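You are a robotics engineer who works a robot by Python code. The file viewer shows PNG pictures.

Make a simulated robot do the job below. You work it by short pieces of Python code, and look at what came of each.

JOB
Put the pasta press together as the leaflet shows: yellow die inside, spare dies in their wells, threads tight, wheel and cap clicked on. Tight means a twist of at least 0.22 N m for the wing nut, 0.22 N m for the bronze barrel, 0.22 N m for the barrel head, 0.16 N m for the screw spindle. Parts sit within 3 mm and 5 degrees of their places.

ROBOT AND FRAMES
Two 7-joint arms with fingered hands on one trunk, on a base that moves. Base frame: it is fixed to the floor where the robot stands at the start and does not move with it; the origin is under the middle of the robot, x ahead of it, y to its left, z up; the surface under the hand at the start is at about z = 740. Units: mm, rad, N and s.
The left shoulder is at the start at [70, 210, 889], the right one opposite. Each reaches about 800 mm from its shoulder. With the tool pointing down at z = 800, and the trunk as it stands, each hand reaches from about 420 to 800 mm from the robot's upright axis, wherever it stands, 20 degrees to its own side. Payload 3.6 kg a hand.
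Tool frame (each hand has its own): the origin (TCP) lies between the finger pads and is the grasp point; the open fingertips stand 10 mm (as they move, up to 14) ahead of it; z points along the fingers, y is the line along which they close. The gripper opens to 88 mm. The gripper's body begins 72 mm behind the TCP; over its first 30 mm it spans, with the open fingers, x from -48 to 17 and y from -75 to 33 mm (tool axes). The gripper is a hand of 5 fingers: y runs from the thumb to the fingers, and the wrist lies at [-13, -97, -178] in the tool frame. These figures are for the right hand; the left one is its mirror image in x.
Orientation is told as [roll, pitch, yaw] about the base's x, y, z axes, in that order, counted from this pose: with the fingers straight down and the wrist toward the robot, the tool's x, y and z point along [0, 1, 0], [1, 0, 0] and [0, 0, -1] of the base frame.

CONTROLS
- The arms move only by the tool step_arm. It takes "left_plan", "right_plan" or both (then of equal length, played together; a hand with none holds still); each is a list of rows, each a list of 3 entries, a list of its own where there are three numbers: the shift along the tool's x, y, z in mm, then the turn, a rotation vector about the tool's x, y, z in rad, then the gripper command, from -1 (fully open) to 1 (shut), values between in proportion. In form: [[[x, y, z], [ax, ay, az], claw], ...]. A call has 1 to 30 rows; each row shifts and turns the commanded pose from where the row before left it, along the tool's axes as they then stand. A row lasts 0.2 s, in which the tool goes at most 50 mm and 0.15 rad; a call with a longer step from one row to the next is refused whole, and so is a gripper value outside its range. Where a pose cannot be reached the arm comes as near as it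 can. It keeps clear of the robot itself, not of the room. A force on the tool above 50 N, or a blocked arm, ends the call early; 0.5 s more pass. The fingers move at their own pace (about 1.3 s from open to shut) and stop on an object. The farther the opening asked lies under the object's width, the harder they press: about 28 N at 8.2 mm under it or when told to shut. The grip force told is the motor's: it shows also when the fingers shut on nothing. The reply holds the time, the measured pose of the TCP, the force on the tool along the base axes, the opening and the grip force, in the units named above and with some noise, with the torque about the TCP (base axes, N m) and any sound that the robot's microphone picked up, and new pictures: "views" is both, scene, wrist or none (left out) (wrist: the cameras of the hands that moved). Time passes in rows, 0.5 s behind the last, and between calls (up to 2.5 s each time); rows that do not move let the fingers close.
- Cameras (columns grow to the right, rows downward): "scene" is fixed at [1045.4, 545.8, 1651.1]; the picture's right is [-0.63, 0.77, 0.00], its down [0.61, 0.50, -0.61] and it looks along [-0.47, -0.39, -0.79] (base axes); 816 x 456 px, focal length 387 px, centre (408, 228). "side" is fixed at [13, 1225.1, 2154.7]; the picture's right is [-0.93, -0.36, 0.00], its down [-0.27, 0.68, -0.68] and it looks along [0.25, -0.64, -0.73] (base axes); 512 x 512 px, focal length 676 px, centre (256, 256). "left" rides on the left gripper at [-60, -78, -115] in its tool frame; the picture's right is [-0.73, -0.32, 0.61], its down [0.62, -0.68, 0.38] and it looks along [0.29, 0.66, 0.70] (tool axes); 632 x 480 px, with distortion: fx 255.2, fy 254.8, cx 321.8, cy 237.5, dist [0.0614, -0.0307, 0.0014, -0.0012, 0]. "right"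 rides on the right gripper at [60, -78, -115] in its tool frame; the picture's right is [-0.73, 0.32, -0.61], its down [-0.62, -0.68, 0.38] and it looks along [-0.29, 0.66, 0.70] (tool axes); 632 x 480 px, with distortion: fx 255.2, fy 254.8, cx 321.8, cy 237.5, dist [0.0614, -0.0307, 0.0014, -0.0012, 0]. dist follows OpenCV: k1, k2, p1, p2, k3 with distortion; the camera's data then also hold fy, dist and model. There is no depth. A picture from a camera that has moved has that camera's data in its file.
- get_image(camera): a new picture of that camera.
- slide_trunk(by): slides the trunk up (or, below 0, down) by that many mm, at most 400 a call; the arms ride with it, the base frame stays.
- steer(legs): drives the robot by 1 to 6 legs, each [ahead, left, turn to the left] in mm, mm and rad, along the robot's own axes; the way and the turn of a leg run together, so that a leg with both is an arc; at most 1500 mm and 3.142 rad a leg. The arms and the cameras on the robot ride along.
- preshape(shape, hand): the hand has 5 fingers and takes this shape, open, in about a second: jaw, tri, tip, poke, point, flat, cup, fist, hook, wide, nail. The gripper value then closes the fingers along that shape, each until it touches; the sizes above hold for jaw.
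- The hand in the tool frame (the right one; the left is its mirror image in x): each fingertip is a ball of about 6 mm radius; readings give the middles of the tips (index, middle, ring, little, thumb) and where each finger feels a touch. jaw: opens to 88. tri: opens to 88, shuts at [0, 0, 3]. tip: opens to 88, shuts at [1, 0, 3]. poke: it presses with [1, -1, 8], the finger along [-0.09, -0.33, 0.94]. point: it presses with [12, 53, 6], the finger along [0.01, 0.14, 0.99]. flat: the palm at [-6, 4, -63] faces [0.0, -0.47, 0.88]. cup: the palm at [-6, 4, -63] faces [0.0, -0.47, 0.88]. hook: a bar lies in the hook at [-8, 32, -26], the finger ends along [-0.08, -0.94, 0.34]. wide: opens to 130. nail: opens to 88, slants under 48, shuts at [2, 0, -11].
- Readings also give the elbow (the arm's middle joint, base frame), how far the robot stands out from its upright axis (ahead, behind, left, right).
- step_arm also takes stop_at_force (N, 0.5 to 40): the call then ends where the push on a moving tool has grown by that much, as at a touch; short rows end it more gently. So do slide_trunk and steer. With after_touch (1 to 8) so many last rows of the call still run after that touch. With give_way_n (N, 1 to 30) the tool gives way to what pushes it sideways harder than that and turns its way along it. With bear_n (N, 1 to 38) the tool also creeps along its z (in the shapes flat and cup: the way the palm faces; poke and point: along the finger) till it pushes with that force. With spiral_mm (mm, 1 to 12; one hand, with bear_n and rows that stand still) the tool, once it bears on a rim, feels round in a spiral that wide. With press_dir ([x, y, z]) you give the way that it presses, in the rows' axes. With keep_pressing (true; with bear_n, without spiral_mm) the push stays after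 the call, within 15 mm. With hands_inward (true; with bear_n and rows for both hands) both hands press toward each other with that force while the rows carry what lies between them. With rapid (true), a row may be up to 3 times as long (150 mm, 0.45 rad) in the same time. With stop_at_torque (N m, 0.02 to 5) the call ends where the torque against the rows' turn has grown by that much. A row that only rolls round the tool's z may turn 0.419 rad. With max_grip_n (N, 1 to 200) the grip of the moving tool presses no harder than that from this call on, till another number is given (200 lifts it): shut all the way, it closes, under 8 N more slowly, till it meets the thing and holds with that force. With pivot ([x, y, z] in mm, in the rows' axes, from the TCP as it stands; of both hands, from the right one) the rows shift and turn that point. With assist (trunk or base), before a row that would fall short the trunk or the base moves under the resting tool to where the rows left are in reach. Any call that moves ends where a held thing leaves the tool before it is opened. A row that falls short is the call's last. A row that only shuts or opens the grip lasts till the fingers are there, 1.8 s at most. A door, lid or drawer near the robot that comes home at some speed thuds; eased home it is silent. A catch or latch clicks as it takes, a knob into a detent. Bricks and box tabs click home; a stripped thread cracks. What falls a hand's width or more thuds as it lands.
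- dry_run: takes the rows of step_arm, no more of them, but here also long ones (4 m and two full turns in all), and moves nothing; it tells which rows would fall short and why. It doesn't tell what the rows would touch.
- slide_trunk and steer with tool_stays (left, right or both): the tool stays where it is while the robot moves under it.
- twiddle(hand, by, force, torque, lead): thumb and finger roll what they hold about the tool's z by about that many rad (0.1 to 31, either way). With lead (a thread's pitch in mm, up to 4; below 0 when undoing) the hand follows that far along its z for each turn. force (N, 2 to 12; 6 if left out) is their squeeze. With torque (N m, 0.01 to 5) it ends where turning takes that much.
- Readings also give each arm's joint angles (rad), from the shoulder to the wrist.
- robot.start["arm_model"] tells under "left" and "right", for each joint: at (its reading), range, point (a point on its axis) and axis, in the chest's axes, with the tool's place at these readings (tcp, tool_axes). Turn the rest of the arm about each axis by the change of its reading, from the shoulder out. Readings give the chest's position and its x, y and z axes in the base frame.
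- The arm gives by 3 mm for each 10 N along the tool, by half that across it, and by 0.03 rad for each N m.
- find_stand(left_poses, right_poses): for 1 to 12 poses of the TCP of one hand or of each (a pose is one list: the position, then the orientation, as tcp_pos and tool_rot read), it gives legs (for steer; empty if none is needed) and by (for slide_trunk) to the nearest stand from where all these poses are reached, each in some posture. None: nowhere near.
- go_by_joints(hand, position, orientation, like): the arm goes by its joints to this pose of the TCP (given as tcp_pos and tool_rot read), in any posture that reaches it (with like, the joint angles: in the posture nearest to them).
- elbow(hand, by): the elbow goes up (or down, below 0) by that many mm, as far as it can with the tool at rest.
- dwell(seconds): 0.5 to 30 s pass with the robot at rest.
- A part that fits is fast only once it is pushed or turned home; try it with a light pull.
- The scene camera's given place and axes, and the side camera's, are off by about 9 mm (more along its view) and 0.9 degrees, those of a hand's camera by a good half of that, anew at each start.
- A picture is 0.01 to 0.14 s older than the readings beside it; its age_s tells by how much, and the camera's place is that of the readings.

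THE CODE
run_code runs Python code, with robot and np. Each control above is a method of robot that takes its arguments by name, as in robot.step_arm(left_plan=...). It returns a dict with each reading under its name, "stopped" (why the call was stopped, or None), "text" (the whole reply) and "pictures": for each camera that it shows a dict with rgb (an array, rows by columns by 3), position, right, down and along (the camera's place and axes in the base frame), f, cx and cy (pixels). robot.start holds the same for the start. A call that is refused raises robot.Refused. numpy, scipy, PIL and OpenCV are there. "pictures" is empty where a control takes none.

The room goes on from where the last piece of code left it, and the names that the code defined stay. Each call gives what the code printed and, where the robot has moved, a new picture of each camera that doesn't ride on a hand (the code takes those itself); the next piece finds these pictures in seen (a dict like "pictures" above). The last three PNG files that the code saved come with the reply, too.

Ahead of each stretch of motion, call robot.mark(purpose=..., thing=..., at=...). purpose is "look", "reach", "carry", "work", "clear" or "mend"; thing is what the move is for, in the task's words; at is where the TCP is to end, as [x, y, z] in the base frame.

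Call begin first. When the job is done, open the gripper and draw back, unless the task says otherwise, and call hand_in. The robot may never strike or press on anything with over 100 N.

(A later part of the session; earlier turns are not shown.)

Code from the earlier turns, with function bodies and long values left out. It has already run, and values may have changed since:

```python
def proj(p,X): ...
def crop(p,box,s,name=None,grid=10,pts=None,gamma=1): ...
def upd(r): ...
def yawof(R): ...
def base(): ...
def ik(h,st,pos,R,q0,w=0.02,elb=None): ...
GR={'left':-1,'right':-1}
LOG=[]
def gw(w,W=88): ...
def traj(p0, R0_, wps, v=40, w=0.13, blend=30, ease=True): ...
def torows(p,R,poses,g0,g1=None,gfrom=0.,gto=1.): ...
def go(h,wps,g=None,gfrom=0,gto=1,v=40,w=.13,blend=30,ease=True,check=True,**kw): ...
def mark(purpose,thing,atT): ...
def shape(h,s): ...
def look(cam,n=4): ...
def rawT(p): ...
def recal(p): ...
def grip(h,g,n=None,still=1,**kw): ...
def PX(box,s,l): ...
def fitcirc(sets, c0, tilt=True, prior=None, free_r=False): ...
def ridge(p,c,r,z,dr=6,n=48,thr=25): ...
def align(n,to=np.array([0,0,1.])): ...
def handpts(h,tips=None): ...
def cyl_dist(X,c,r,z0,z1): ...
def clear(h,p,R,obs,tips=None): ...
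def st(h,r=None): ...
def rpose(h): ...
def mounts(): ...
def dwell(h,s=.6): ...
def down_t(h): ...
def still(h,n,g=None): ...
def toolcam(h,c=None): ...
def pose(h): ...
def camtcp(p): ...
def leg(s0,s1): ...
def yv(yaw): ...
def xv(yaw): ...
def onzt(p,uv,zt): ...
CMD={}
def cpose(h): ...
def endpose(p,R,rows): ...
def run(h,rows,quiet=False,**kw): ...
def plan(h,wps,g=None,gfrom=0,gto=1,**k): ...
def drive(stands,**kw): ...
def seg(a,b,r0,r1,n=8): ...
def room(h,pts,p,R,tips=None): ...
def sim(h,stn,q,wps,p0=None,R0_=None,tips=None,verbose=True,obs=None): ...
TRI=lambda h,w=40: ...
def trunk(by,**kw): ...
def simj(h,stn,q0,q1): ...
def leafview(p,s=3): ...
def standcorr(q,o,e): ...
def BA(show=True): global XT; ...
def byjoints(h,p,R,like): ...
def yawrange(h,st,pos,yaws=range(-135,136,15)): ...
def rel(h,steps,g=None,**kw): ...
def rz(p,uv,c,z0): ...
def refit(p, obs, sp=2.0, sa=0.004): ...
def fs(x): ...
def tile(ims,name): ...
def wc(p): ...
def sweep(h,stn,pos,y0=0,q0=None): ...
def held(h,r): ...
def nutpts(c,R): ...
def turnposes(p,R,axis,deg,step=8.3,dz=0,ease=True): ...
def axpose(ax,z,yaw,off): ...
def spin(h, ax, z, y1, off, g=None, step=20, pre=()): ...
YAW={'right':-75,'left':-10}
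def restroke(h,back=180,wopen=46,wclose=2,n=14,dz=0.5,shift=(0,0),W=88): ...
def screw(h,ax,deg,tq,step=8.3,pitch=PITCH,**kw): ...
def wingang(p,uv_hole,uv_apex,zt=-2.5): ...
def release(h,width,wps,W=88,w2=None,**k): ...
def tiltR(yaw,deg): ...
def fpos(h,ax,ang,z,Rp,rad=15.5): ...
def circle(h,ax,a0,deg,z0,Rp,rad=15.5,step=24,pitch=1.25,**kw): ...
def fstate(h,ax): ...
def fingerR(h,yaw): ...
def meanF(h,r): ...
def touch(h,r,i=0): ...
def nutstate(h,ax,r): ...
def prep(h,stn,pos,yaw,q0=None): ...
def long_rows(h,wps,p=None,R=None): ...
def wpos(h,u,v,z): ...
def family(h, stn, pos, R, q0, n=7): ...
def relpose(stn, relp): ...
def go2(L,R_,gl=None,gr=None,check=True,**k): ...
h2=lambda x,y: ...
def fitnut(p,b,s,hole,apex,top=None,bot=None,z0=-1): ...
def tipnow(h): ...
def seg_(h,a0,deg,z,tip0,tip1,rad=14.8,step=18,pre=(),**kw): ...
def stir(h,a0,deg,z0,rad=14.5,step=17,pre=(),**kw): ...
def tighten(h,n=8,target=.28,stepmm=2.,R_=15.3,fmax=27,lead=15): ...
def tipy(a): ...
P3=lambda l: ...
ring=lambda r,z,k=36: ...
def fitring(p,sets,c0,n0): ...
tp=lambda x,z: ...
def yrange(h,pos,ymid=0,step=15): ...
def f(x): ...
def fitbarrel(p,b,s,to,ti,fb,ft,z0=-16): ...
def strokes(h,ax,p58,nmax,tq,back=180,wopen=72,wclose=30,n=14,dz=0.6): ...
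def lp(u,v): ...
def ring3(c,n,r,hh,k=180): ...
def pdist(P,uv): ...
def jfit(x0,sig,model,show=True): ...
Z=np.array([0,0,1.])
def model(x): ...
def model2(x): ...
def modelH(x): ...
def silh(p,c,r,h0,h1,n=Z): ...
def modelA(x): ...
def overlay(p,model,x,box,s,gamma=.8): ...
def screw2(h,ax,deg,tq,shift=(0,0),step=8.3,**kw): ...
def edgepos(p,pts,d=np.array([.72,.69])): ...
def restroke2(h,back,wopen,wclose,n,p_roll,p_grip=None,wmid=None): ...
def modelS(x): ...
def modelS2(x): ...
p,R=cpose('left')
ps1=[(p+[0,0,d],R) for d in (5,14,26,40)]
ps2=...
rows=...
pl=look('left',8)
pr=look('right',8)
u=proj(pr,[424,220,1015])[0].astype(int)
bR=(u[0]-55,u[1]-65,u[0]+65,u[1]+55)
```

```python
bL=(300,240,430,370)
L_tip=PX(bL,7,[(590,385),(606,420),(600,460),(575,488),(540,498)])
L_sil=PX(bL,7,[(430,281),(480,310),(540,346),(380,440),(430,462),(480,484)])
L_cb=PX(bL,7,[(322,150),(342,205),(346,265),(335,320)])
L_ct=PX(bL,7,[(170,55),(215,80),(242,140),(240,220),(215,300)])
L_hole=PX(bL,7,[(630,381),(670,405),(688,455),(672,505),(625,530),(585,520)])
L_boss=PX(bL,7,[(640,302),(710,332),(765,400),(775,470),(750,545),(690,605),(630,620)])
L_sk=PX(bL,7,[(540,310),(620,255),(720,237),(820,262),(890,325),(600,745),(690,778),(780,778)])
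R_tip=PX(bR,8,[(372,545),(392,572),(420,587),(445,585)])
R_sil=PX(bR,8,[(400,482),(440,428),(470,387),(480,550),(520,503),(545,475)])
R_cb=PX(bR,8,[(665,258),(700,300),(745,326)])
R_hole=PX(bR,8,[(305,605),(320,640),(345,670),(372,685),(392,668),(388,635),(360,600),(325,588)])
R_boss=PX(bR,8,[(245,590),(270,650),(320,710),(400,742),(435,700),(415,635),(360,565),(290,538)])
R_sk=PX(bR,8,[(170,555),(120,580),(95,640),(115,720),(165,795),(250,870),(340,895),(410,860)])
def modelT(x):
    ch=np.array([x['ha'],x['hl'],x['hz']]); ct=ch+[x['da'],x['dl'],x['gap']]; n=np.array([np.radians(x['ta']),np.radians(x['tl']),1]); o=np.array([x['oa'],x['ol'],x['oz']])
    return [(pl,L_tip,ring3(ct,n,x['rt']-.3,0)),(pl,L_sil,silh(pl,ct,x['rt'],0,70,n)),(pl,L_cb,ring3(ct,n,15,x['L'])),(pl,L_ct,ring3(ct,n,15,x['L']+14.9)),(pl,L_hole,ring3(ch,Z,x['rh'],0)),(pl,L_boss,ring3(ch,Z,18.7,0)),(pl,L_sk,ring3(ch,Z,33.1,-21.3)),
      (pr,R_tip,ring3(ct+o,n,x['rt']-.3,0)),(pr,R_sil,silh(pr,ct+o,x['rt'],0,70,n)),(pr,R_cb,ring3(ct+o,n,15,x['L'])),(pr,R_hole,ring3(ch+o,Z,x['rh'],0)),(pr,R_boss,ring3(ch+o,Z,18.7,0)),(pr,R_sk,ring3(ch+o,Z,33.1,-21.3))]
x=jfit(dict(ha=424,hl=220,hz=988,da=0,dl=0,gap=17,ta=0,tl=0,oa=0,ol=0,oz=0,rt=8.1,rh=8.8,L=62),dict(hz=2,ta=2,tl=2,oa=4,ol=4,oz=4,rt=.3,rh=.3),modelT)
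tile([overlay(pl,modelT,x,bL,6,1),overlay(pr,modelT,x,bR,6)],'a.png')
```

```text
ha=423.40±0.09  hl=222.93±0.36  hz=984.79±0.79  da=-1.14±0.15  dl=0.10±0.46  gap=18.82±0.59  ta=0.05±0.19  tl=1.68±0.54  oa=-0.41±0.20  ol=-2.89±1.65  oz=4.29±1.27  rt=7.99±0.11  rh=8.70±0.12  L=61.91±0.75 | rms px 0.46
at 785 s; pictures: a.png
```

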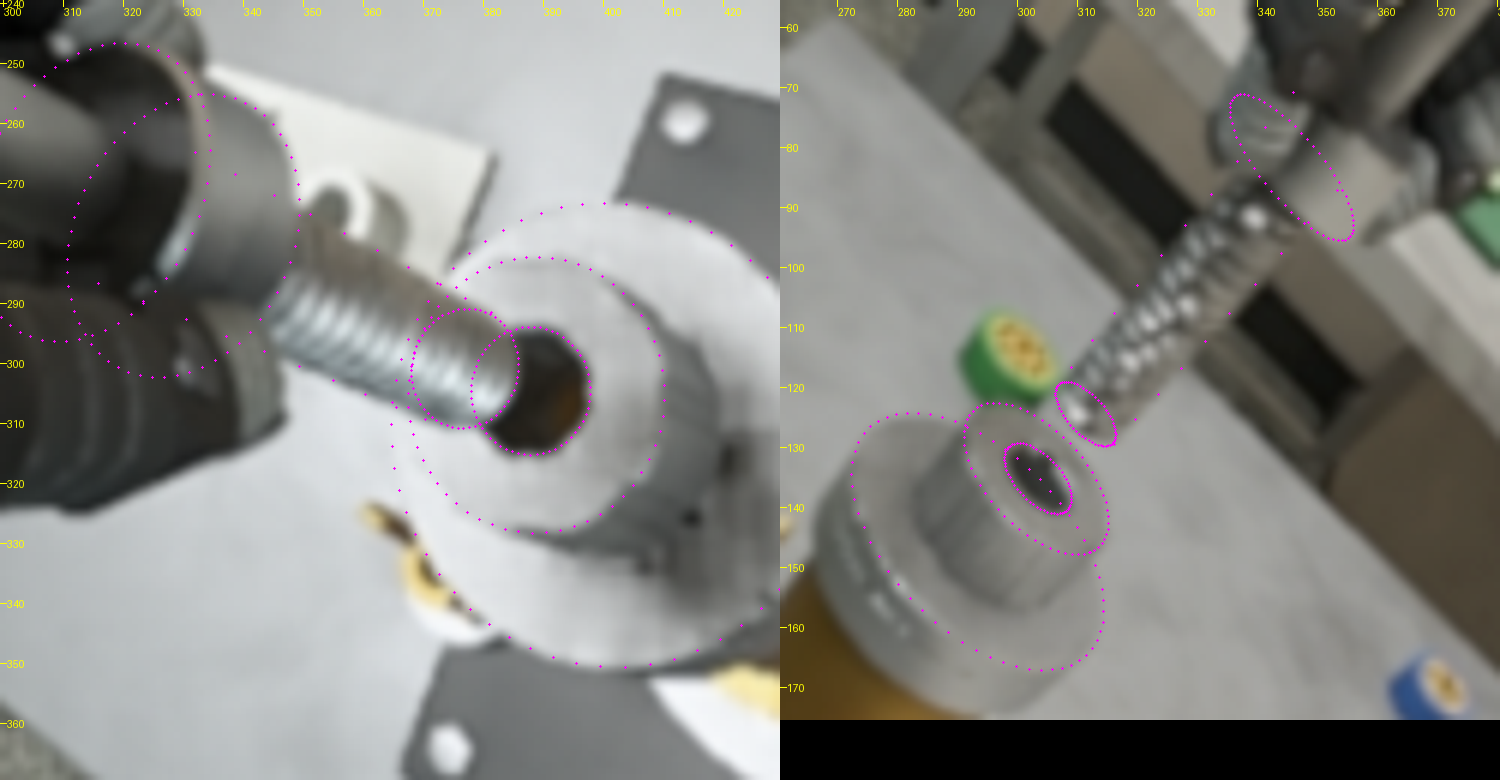

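```python
p,R=pose('left'); CMD.pop('left',None)
tip=p+[0,0,-73]; A=align(np.array([0,np.radians(1.0),1]))
p1=tip+A@(p-tip)+[1.1,-.1,0]; R1=A@R
poses=[(p1+[0,0,-d],R1) for d in (3,8,13,16,18,20,22,24,27,30,34,38,42,46,50,54)]
r=run('left',torows(p,R,poses,GR['left']),stop_at_force=2.5)
pl=look('left',6); pr=look('right',6)
tile([crop(pl,(280,230,410,360),6),crop(pr,bR,6)],'a.png')
```

```text
left: p=[ 423.5  219.8 1059.8] yaw=53.8 tilt=[0.1 1.1] w=18.6 gf=18.2 F=[ 1.7  0.1 -2.7] T=[-0.013, 0.006, 0.02] elb=[ 164.  360. 1319.] q=[2.768, -0.225, -2.349, 1.534, 2.365, -1.405, 1.967]
   >> stopped in row 7 (left hand): the force on the tool changed by as much as was asked; the commanded pose now lies on the row's line, as far along as the tool got ['left_touch: [[-4.9, 13.3, 4.1], [6.8, 12.7, 2.6], -, -, [-1.0, -14.8, 3.4]]', 'left zturn: [3.142, 0.0]', "stopped in row 7 (left hand): the force on the tool changed by as much as was asked; the commanded pose now lies on the row's line, as far along as the tool got"]
at 787 s; pictures: scene, side, a.png
```

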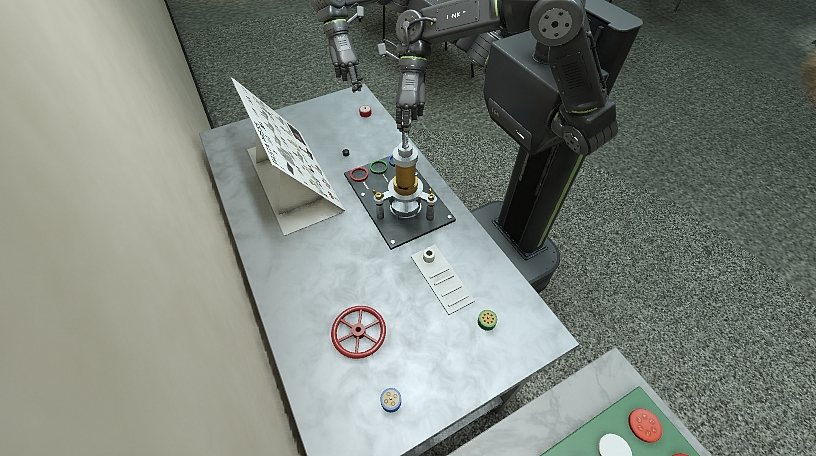

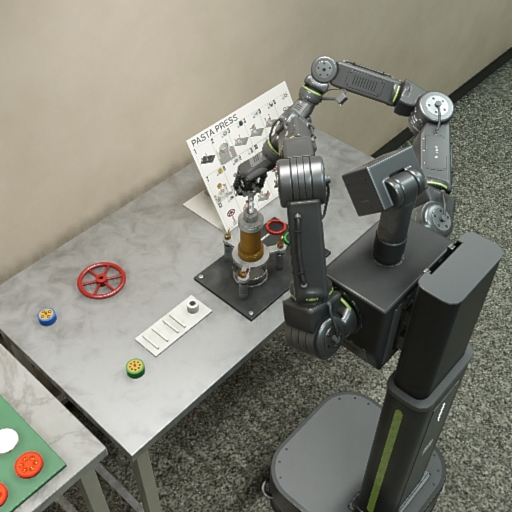

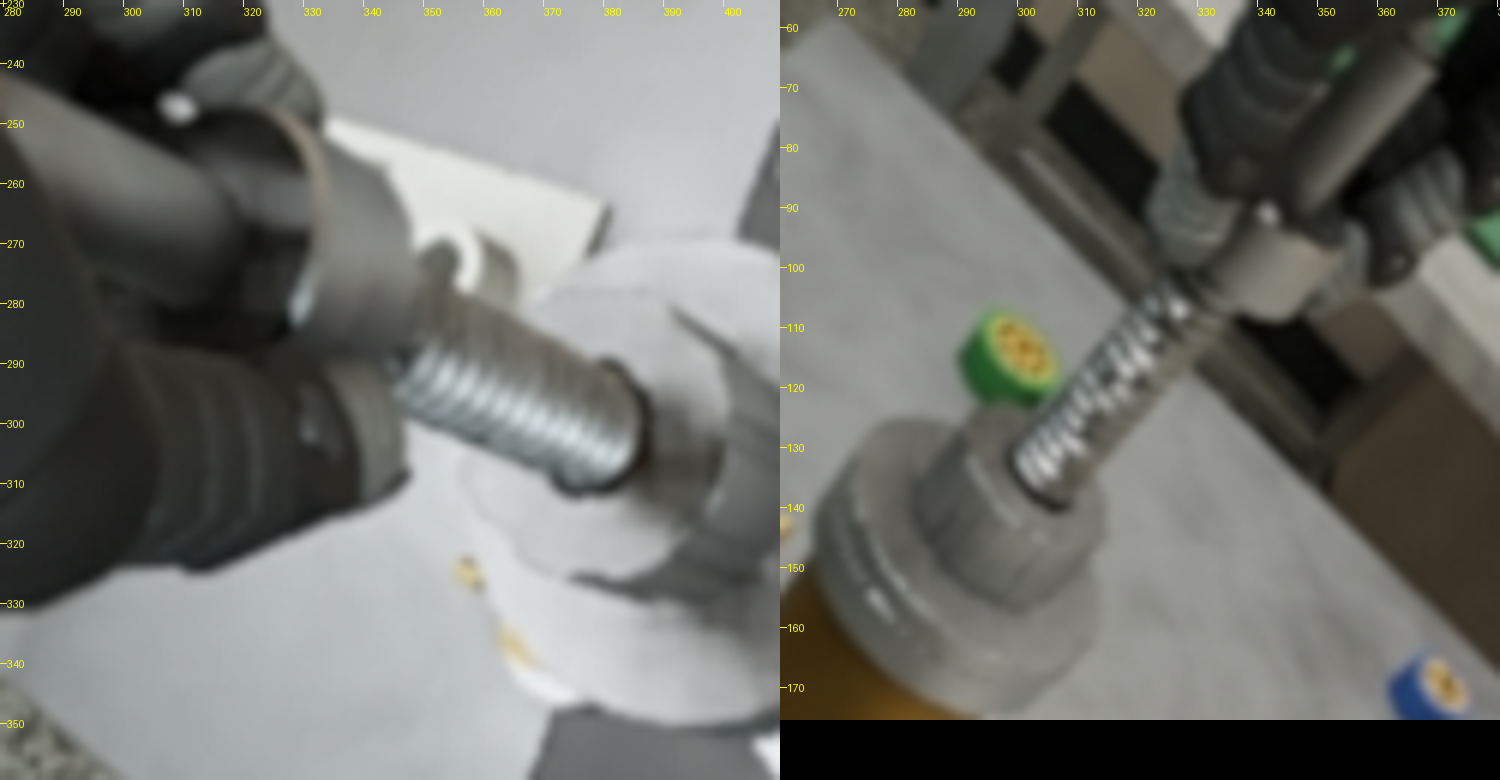

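```python
tile([crop(pl,(358,278,398,322),18,gamma=.8,grid=5),crop(pr,(290,115,322,147),24,gamma=.7,grid=5)],'a.png')
```

```text
at 787 s; pictures: a.png
```

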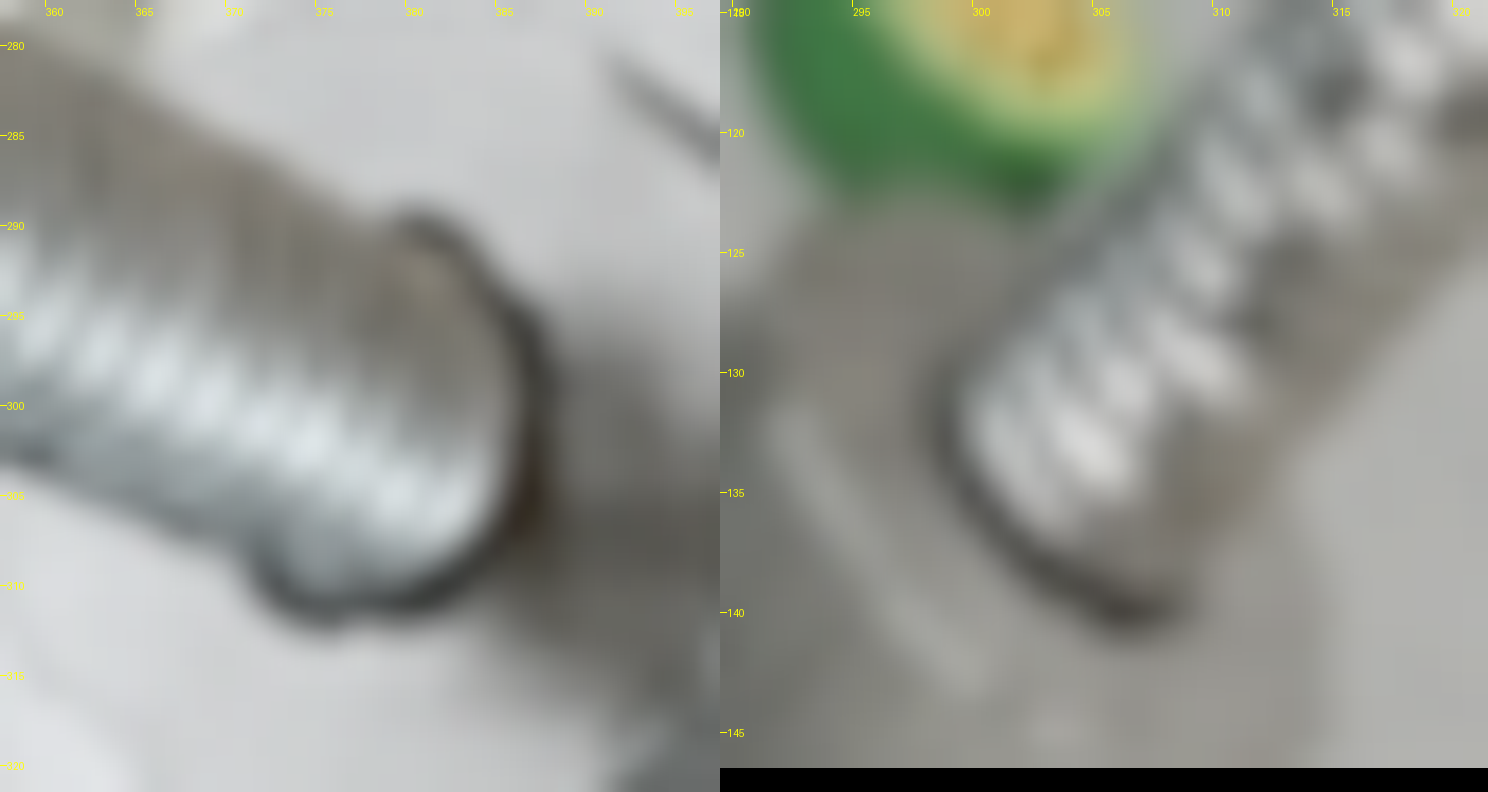

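```python
d=np.array([.6,-1.0,0])
r=rel('left',[d+[0,0,z] for z in (.5,-1,-2.5,-4,-6,-9,-12,-16,-20,-24,-28,-32,-36,-40,-44)],stop_at_force=3)
pl=look('left',6); pr=look('right',6)
tile([crop(pl,(280,230,410,360),6),crop(pr,bR,6)],'a.png')
```

```text
left: p=[ 423.7  219.3 1059.1] yaw=53.9 tilt=[0.1 1.1] w=19.5 gf=18.0 F=[-0.2  2.1 -0.8] T=[0.002, 0.022, 0.02] elb=[ 163.  354. 1318.] q=[2.763, -0.229, -2.347, 1.527, 2.363, -1.408, 1.967]
   >> stopped in row 5 (left hand): the force on the tool changed by as much as was asked; the commanded pose now lies on the row's line, as far along as the tool got ['left_touch: [[-6.0, 13.5, 4.2], [7.2, 12.6, 2.6], -, -, [0.2, -15.5, 1.8]]', 'left zturn: [3.142, 0.0]', "stopped in row 5 (left hand): the force on the tool changed by as much as was asked; the commanded pose now lies on the row's line, as far along as the tool got"]
at 788 s; pictures: scene, side, a.png
```

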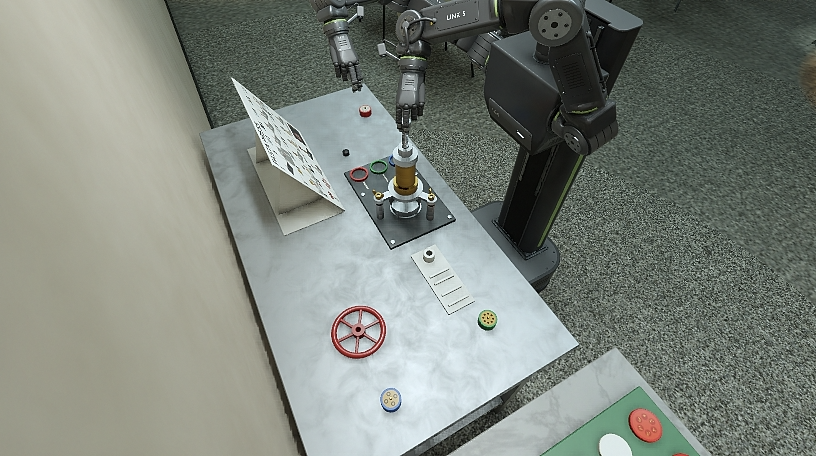

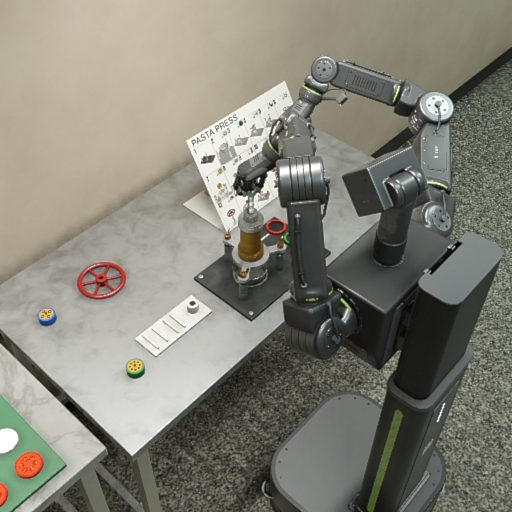

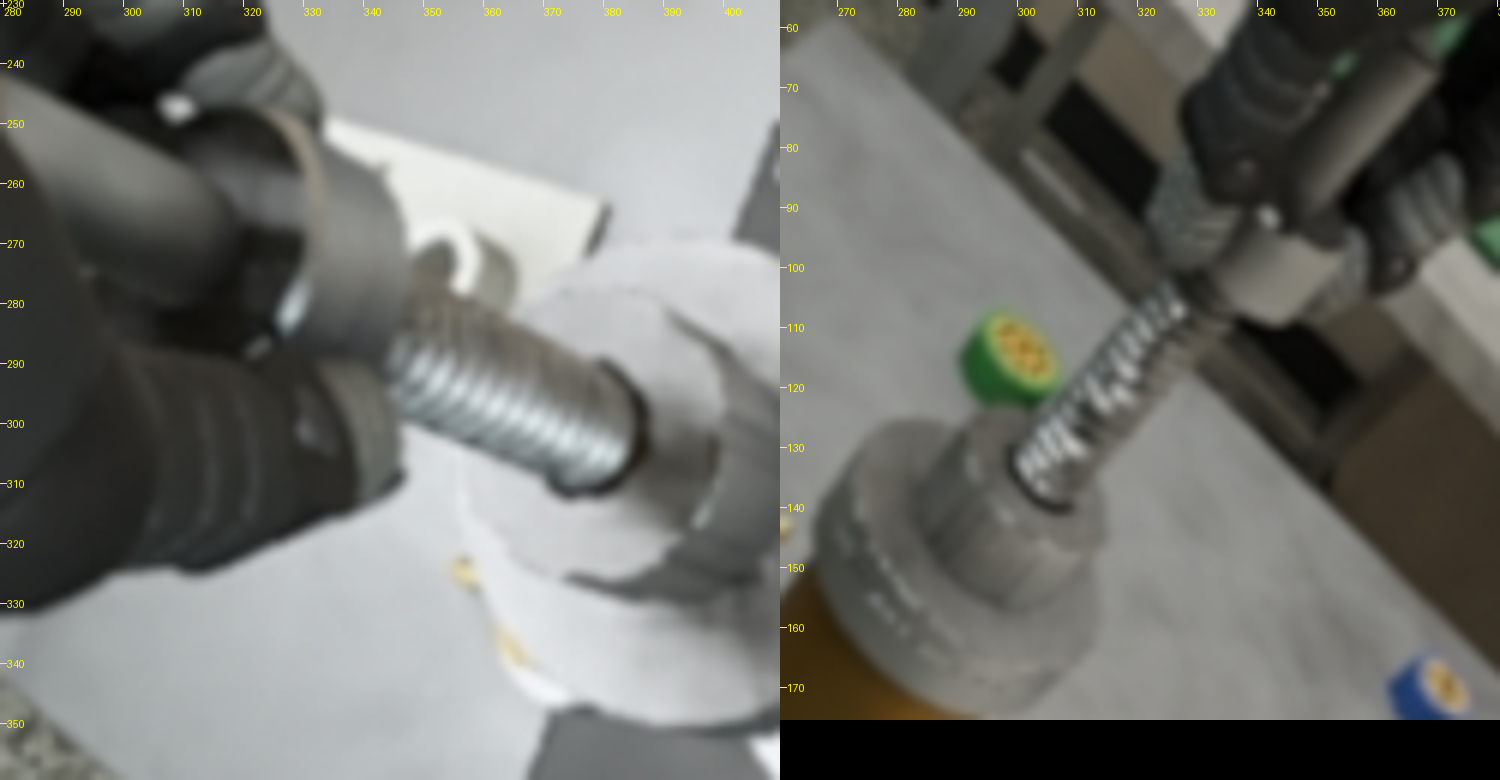

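```python
p,R=cpose('left'); mark('work','screw spindle',[p[0],p[1],1035])
axS=np.array([424.6,219.2])
prS0=pr
r=screw2('left',axS,90,.12,shift=(0,.5),bear_n=3)
pl=look('left',4); pr=look('right',6)
tile([crop(pl,(280,230,410,360),6),crop(pr,bR,6)],'a.png')
```

```text
left: p=[ 424.6  218.  1058.7] yaw=-36.1 tilt=[ 1.  -0.1] w=18.4 gf=18.1 F=[-2.3 -1.7 -0.2] T=[-0.02, 0.024, 0.07] elb=[ 218.  549. 1279.] q=[2.508, 0.421, -2.035, 1.909, 1.909, -0.822, 0.771]
   >> None ['left_touch: [[-5.1, 12.0, 4.4], [7.7, 12.7, 3.2], -, -, [-0.1, -16.2, 2.9]]', 'left zturn: [1.571, -1.571]']
   turned 90.0 yaw -36.0
at 792 s; pictures: scene, side, a.png
```

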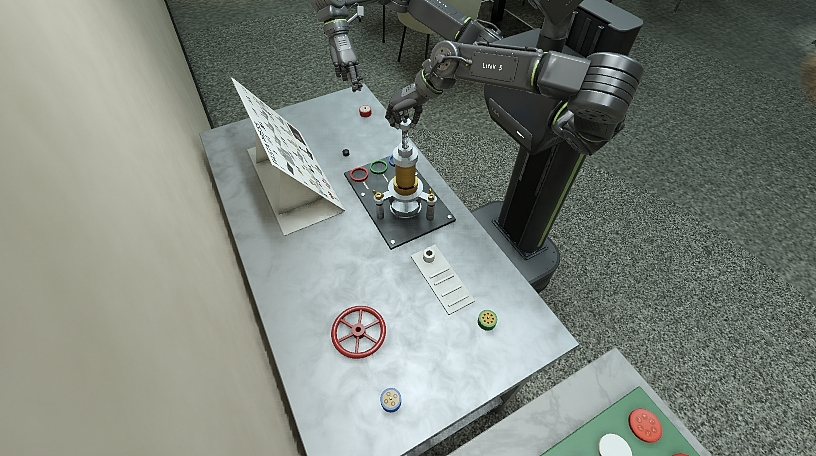

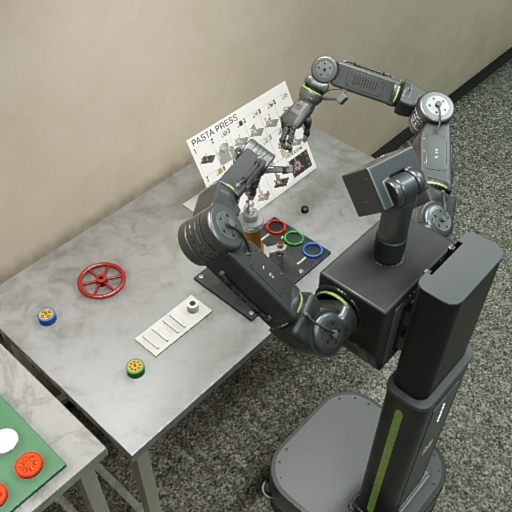

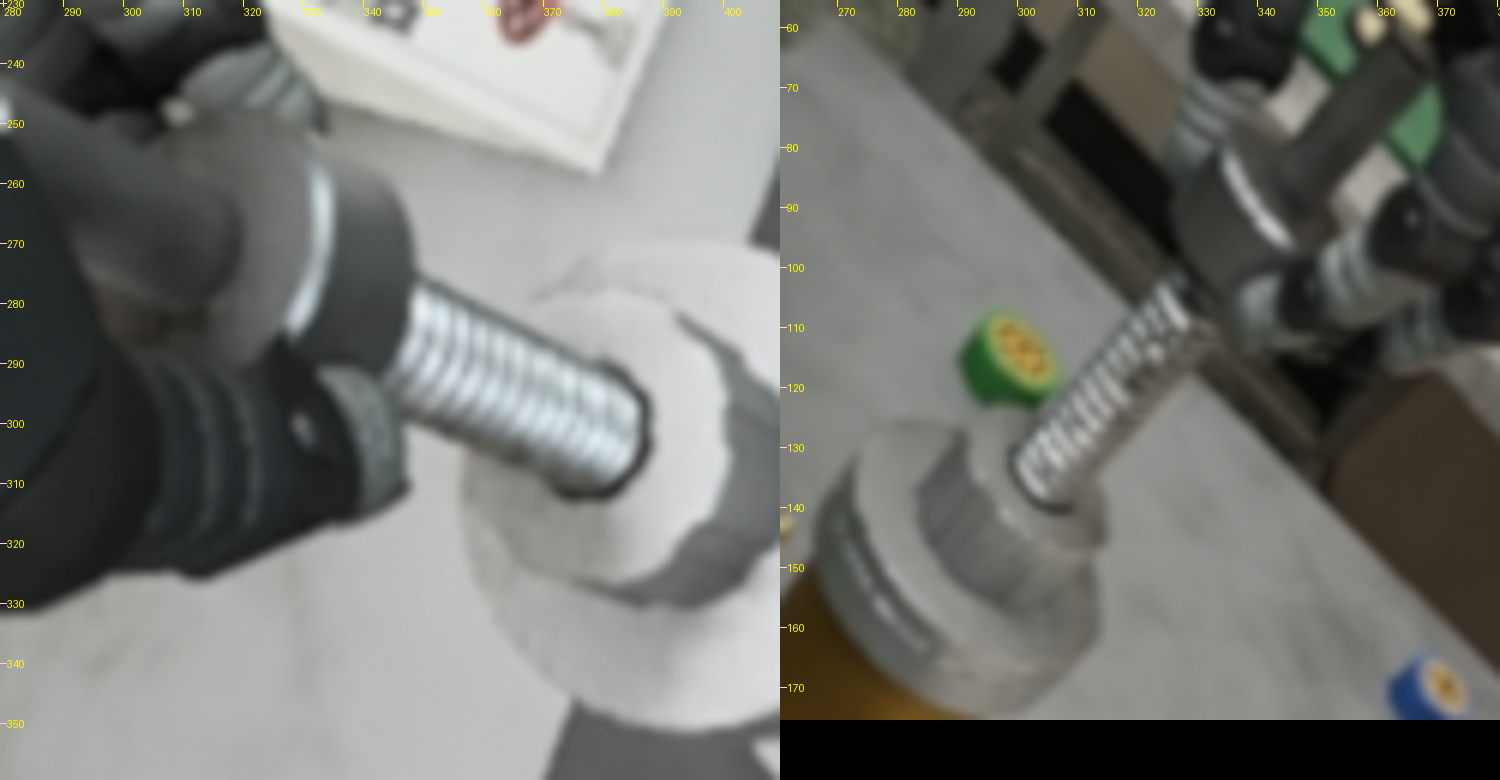

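```python
p,R=cpose('left')
r=screw2('left',axS+[0,.2],82,.12,shift=(-.3,-.3),bear_n=3)
pl=look('left',4); prS1=look('right',6)
r=rel('left',[(0,0,d) for d in (1.5,3,4,5,6,7)],stop_at_force=6)
pr=look('right',6)
tile([crop(pl,(280,230,410,360),4),crop(prS1,bR,5),crop(pr,bR,5)],'a.png')
```

```text
left: p=[ 422.5  219.9 1058.7] yaw=-117.8 tilt=[ 0.3 -1.2] w=18.4 gf=18.0 F=[-1.4 -2.2  1.2] T=[-0.011, 0.028, 0.01] elb=[ 310.  534. 1159.] q=[1.937, 0.387, -1.524, 1.4, 2.426, -1.424, -0.991]
   >> None ['left_touch: [[-5.8, 13.3, 4.0], [7.0, 13.1, 3.6], -, -, [0.7, -15.0, 2.6]]', 'left zturn: [0.0, -3.142]']
   turned 81.8 yaw -117.7
left: p=[ 422.8  219.8 1058.9] yaw=-117.9 tilt=[ 0.4 -1.3] w=18.7 gf=18.1 F=[-1.8 -3.1 -2.9] T=[-0.007, 0.019, 0.03] elb=[ 307.  534. 1169.] q=[1.986, 0.389, -1.593, 1.4, 2.484, -1.395, -1.026]
   >> stopped in row 5 (left hand): the force on the tool changed by as much as was asked; the commanded pose now lies on the row's line, as far along as the tool got ['left_touch: [[-7.2, 13.2, 4.3], [6.5, 12.8, 2.7], -, -, [1.5, -15.5, 3.2]]', 'left zturn: [0.175, -3.142]', "stopped in row 5 (left hand): the force on the tool changed by as much as was asked; the commanded pose now lies on the row's line, as far along as the tool got"]
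at 796 s; pictures: scene, side, a.png
```

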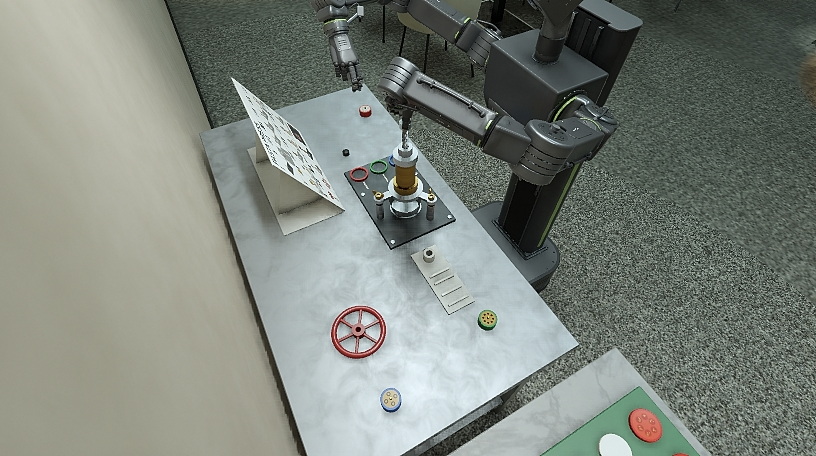

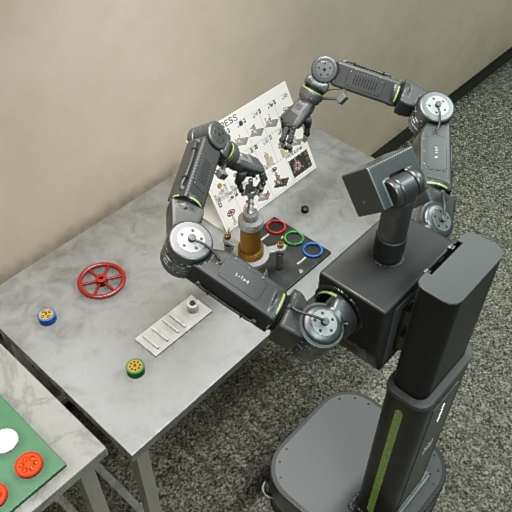

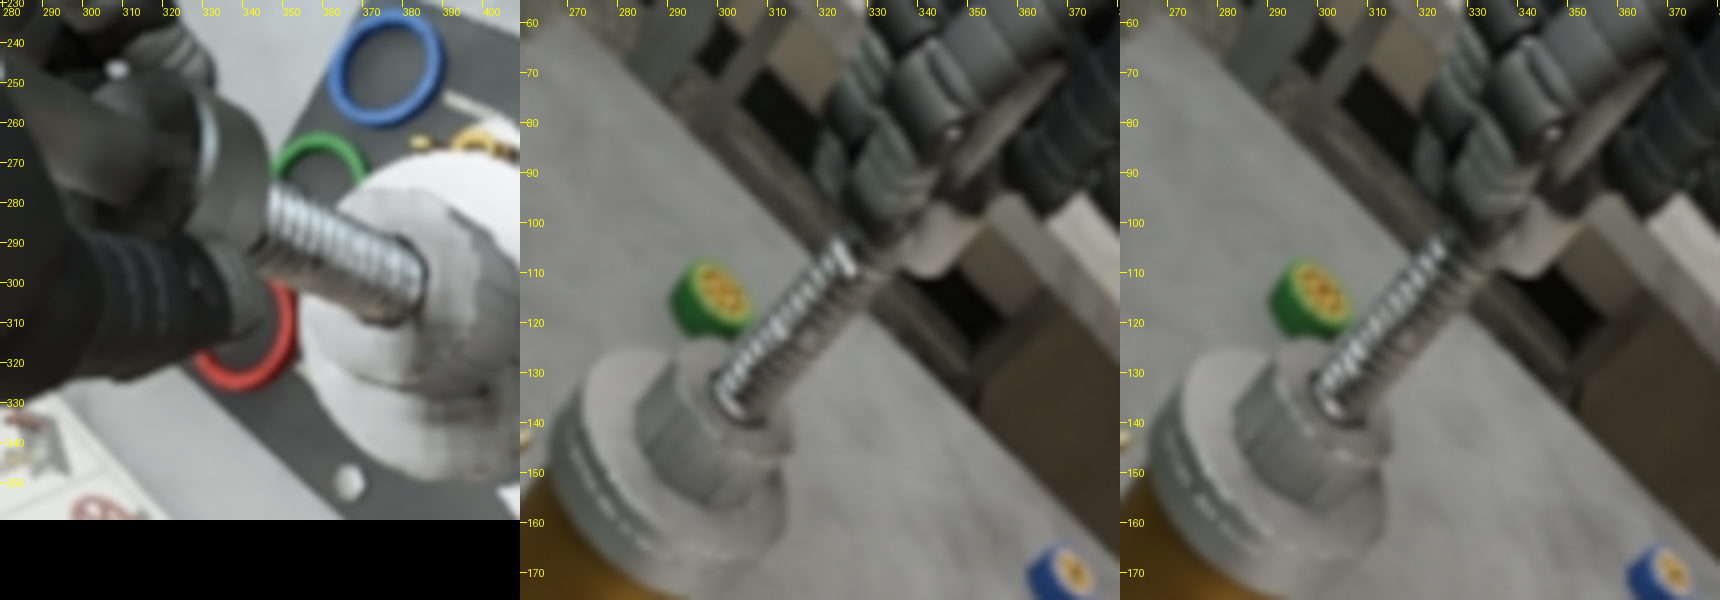

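```python
ims=[]
for i in (24,111,97):
    im=leafview(LOG[i],12); ims.append(im.crop((280,2850,780,3560)))
tile(ims,'a.png')
ims=[]
for i in (24,111,97):
    im=leafview(LOG[i],12); ims.append(im.crop((1000,2850,1650,3560)))
tile(ims[:2],'b.png')
```

```text
at 796 s; pictures: a.png, b.png
```

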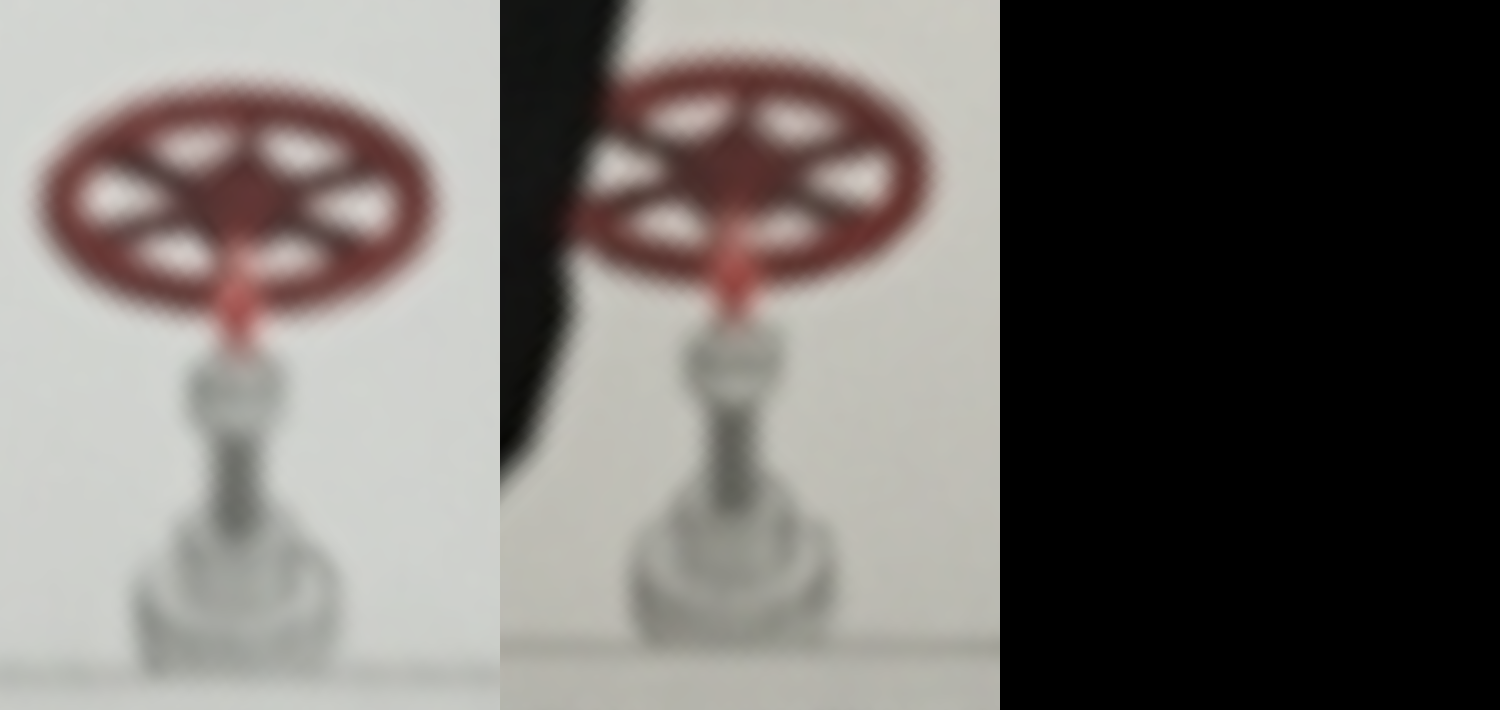

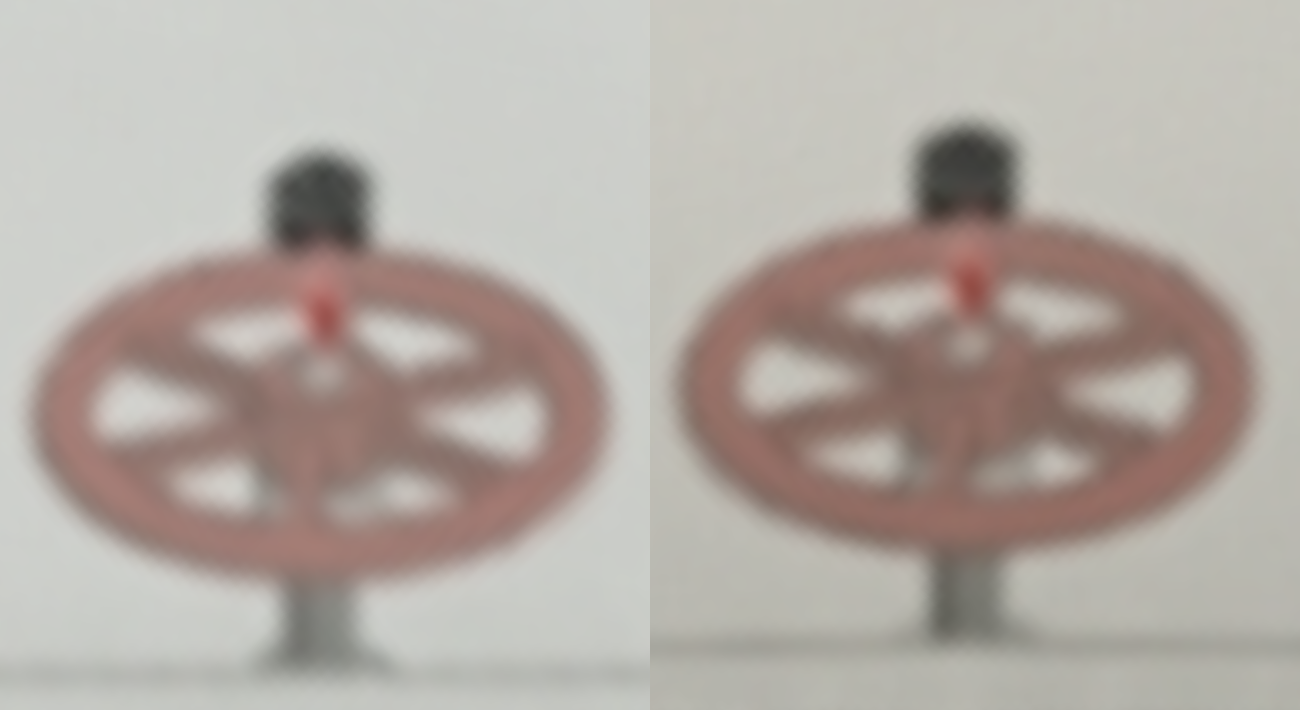

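```python
def rollrows(h,deg,step=17):
    k=int(np.ceil(deg/step)); wt=np.r_[.5,np.ones(k-1),.5]
    return [[[0,0,0],[0,0,float(a)],float(GR[h])] for a in np.radians(deg)*wt/wt.sum()]
turnsS=172/360; zS0=1060.3
mark('work','screw spindle',[423.3,219.2,1042])
for k in range(3):
    back=53-yawof(pose('left')[1])
    r=restroke2('left',back,48,10,14,[423.3,219.2,zS0-4*turnsS])
    if not(r and held('left',r)): print('not held'); break
    y0=yawof(pose('left')[1])
    r=run('left',rollrows('left',170),bear_n=2,stop_at_torque=.12)
    dy=(y0-yawof(pose('left')[1]))%360; turnsS+=dy/360; print('turns',round(turnsS,2))
    if r['stopped']: break
pl=look('left',4); pr=look('right',6)
tile([crop(pl,(280,230,410,360),5),crop(pr,bR,6)],'a.png')
```

```text
left: p=[ 422.8  219.9 1057.1] yaw=52.8 tilt=[-0.1  0.1] w=21.0 gf=14.3 F=[0.2 0.5 0.1] T=[-0.013, 0.006, 0.0] elb=[ 172.  368. 1317.] q=[2.742, -0.185, -2.314, 1.553, 2.32, -1.407, 1.99]
   >> None ['left_mean force: [-0.23, -0.52, -0.18]', 'left_touch: [[-5.2, 13.1, 2.9], [5.7, 12.9, 2.7], -, -, [0.4, -14.8, 1.7]]', 'left zturn: [2.967, 0.0]']
left: p=[ 422.6  218.7 1054.8] yaw=-117.3 tilt=[-0.3 -0.2] w=21.9 gf=13.4 F=[-1.7 -2.8  0.7] T=[-0.028, 0.043, 0.03] elb=[ 308.  531. 1164.] q=[1.951, 0.379, -1.552, 1.391, 2.438, -1.424, -0.986]
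   >> None ['left_touch: [[-5.4, 13.7, 3.6], [4.7, 13.6, 3.1], -, -, [1.1, -15.5, 1.8]]', 'left zturn: [0.175, -2.967]']
turns 0.95
left: p=[ 424.4  220.2 1055.7] yaw=53.0 tilt=[-0.1  0.5] w=21.6 gf=14.2 F=[ 1. -0.  0.] T=[0.007, -0.019, -0.01] elb=[ 173.  369. 1319.] q=[2.733, -0.187, -2.314, 1.548, 2.314, -1.414, 1.991]
   >> None ['left_mean force: [0.01, -0.91, -0.14]', 'left_touch: [[-4.8, 11.0, 3.2], [5.3, 11.6, 3.0], -, -, [0.6, -17.3, 2.5]]', 'left zturn: [3.142, 0.0]']
left: p=[ 423.6  219.  1053.5] yaw=-116.8 tilt=[ 0.3 -0. ] w=21.2 gf=13.6 F=[-5.1 -3.3  2.5] T=[-0.043, 0.026, 0.0] elb=[ 311.  534. 1160.] q=[1.937, 0.38, -1.532, 1.396, 2.412, -1.422, -0.97]
   >> None ['left_touch: [[-6.1, 13.4, 4.1], [7.0, 13.0, 3.7], -, -, [-0.1, -14.2, 2.4]]', 'left zturn: [0.0, -2.967]']
turns 1.42
left: p=[ 424.1  220.4 1052.8] yaw=52.5 tilt=[-0.4  0.5] w=24.6 gf=14.3 F=[-1.6 -2.  -0.2] T=[0.013, -0.006, 0.0] elb=[ 176.  365. 1315.] q=[2.726, -0.182, -2.309, 1.555, 2.306, -1.41, 1.995]
   >> None ['left_mean force: [-2.35, -1.16, 0.05]', 'left_touch: [[-5.3, 13.5, 2.8], [6.4, 13.5, 2.5], -, -, [-0.5, -16.7, 2.1]]', 'left zturn: [3.142, 0.0]']
left: p=[ 423.4  220.  1050.3] yaw=-117.0 tilt=[-0.3  0.2] w=24.4 gf=13.8 F=[-2.2 -2.4  2.8] T=[-0.033, 0.03, -0.01] elb=[ 311.  535. 1159.] q=[1.937, 0.379, -1.543, 1.395, 2.421, -1.424, -0.976]
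   >> None ['left_touch: [[-5.6, 13.4, 2.8], [5.9, 14.0, 3.2], -, -, [0.1, -14.0, 2.3]]', 'left zturn: [0.0, -2.967]']
turns 1.89
at 821 s; pictures: scene, side, a.png
```

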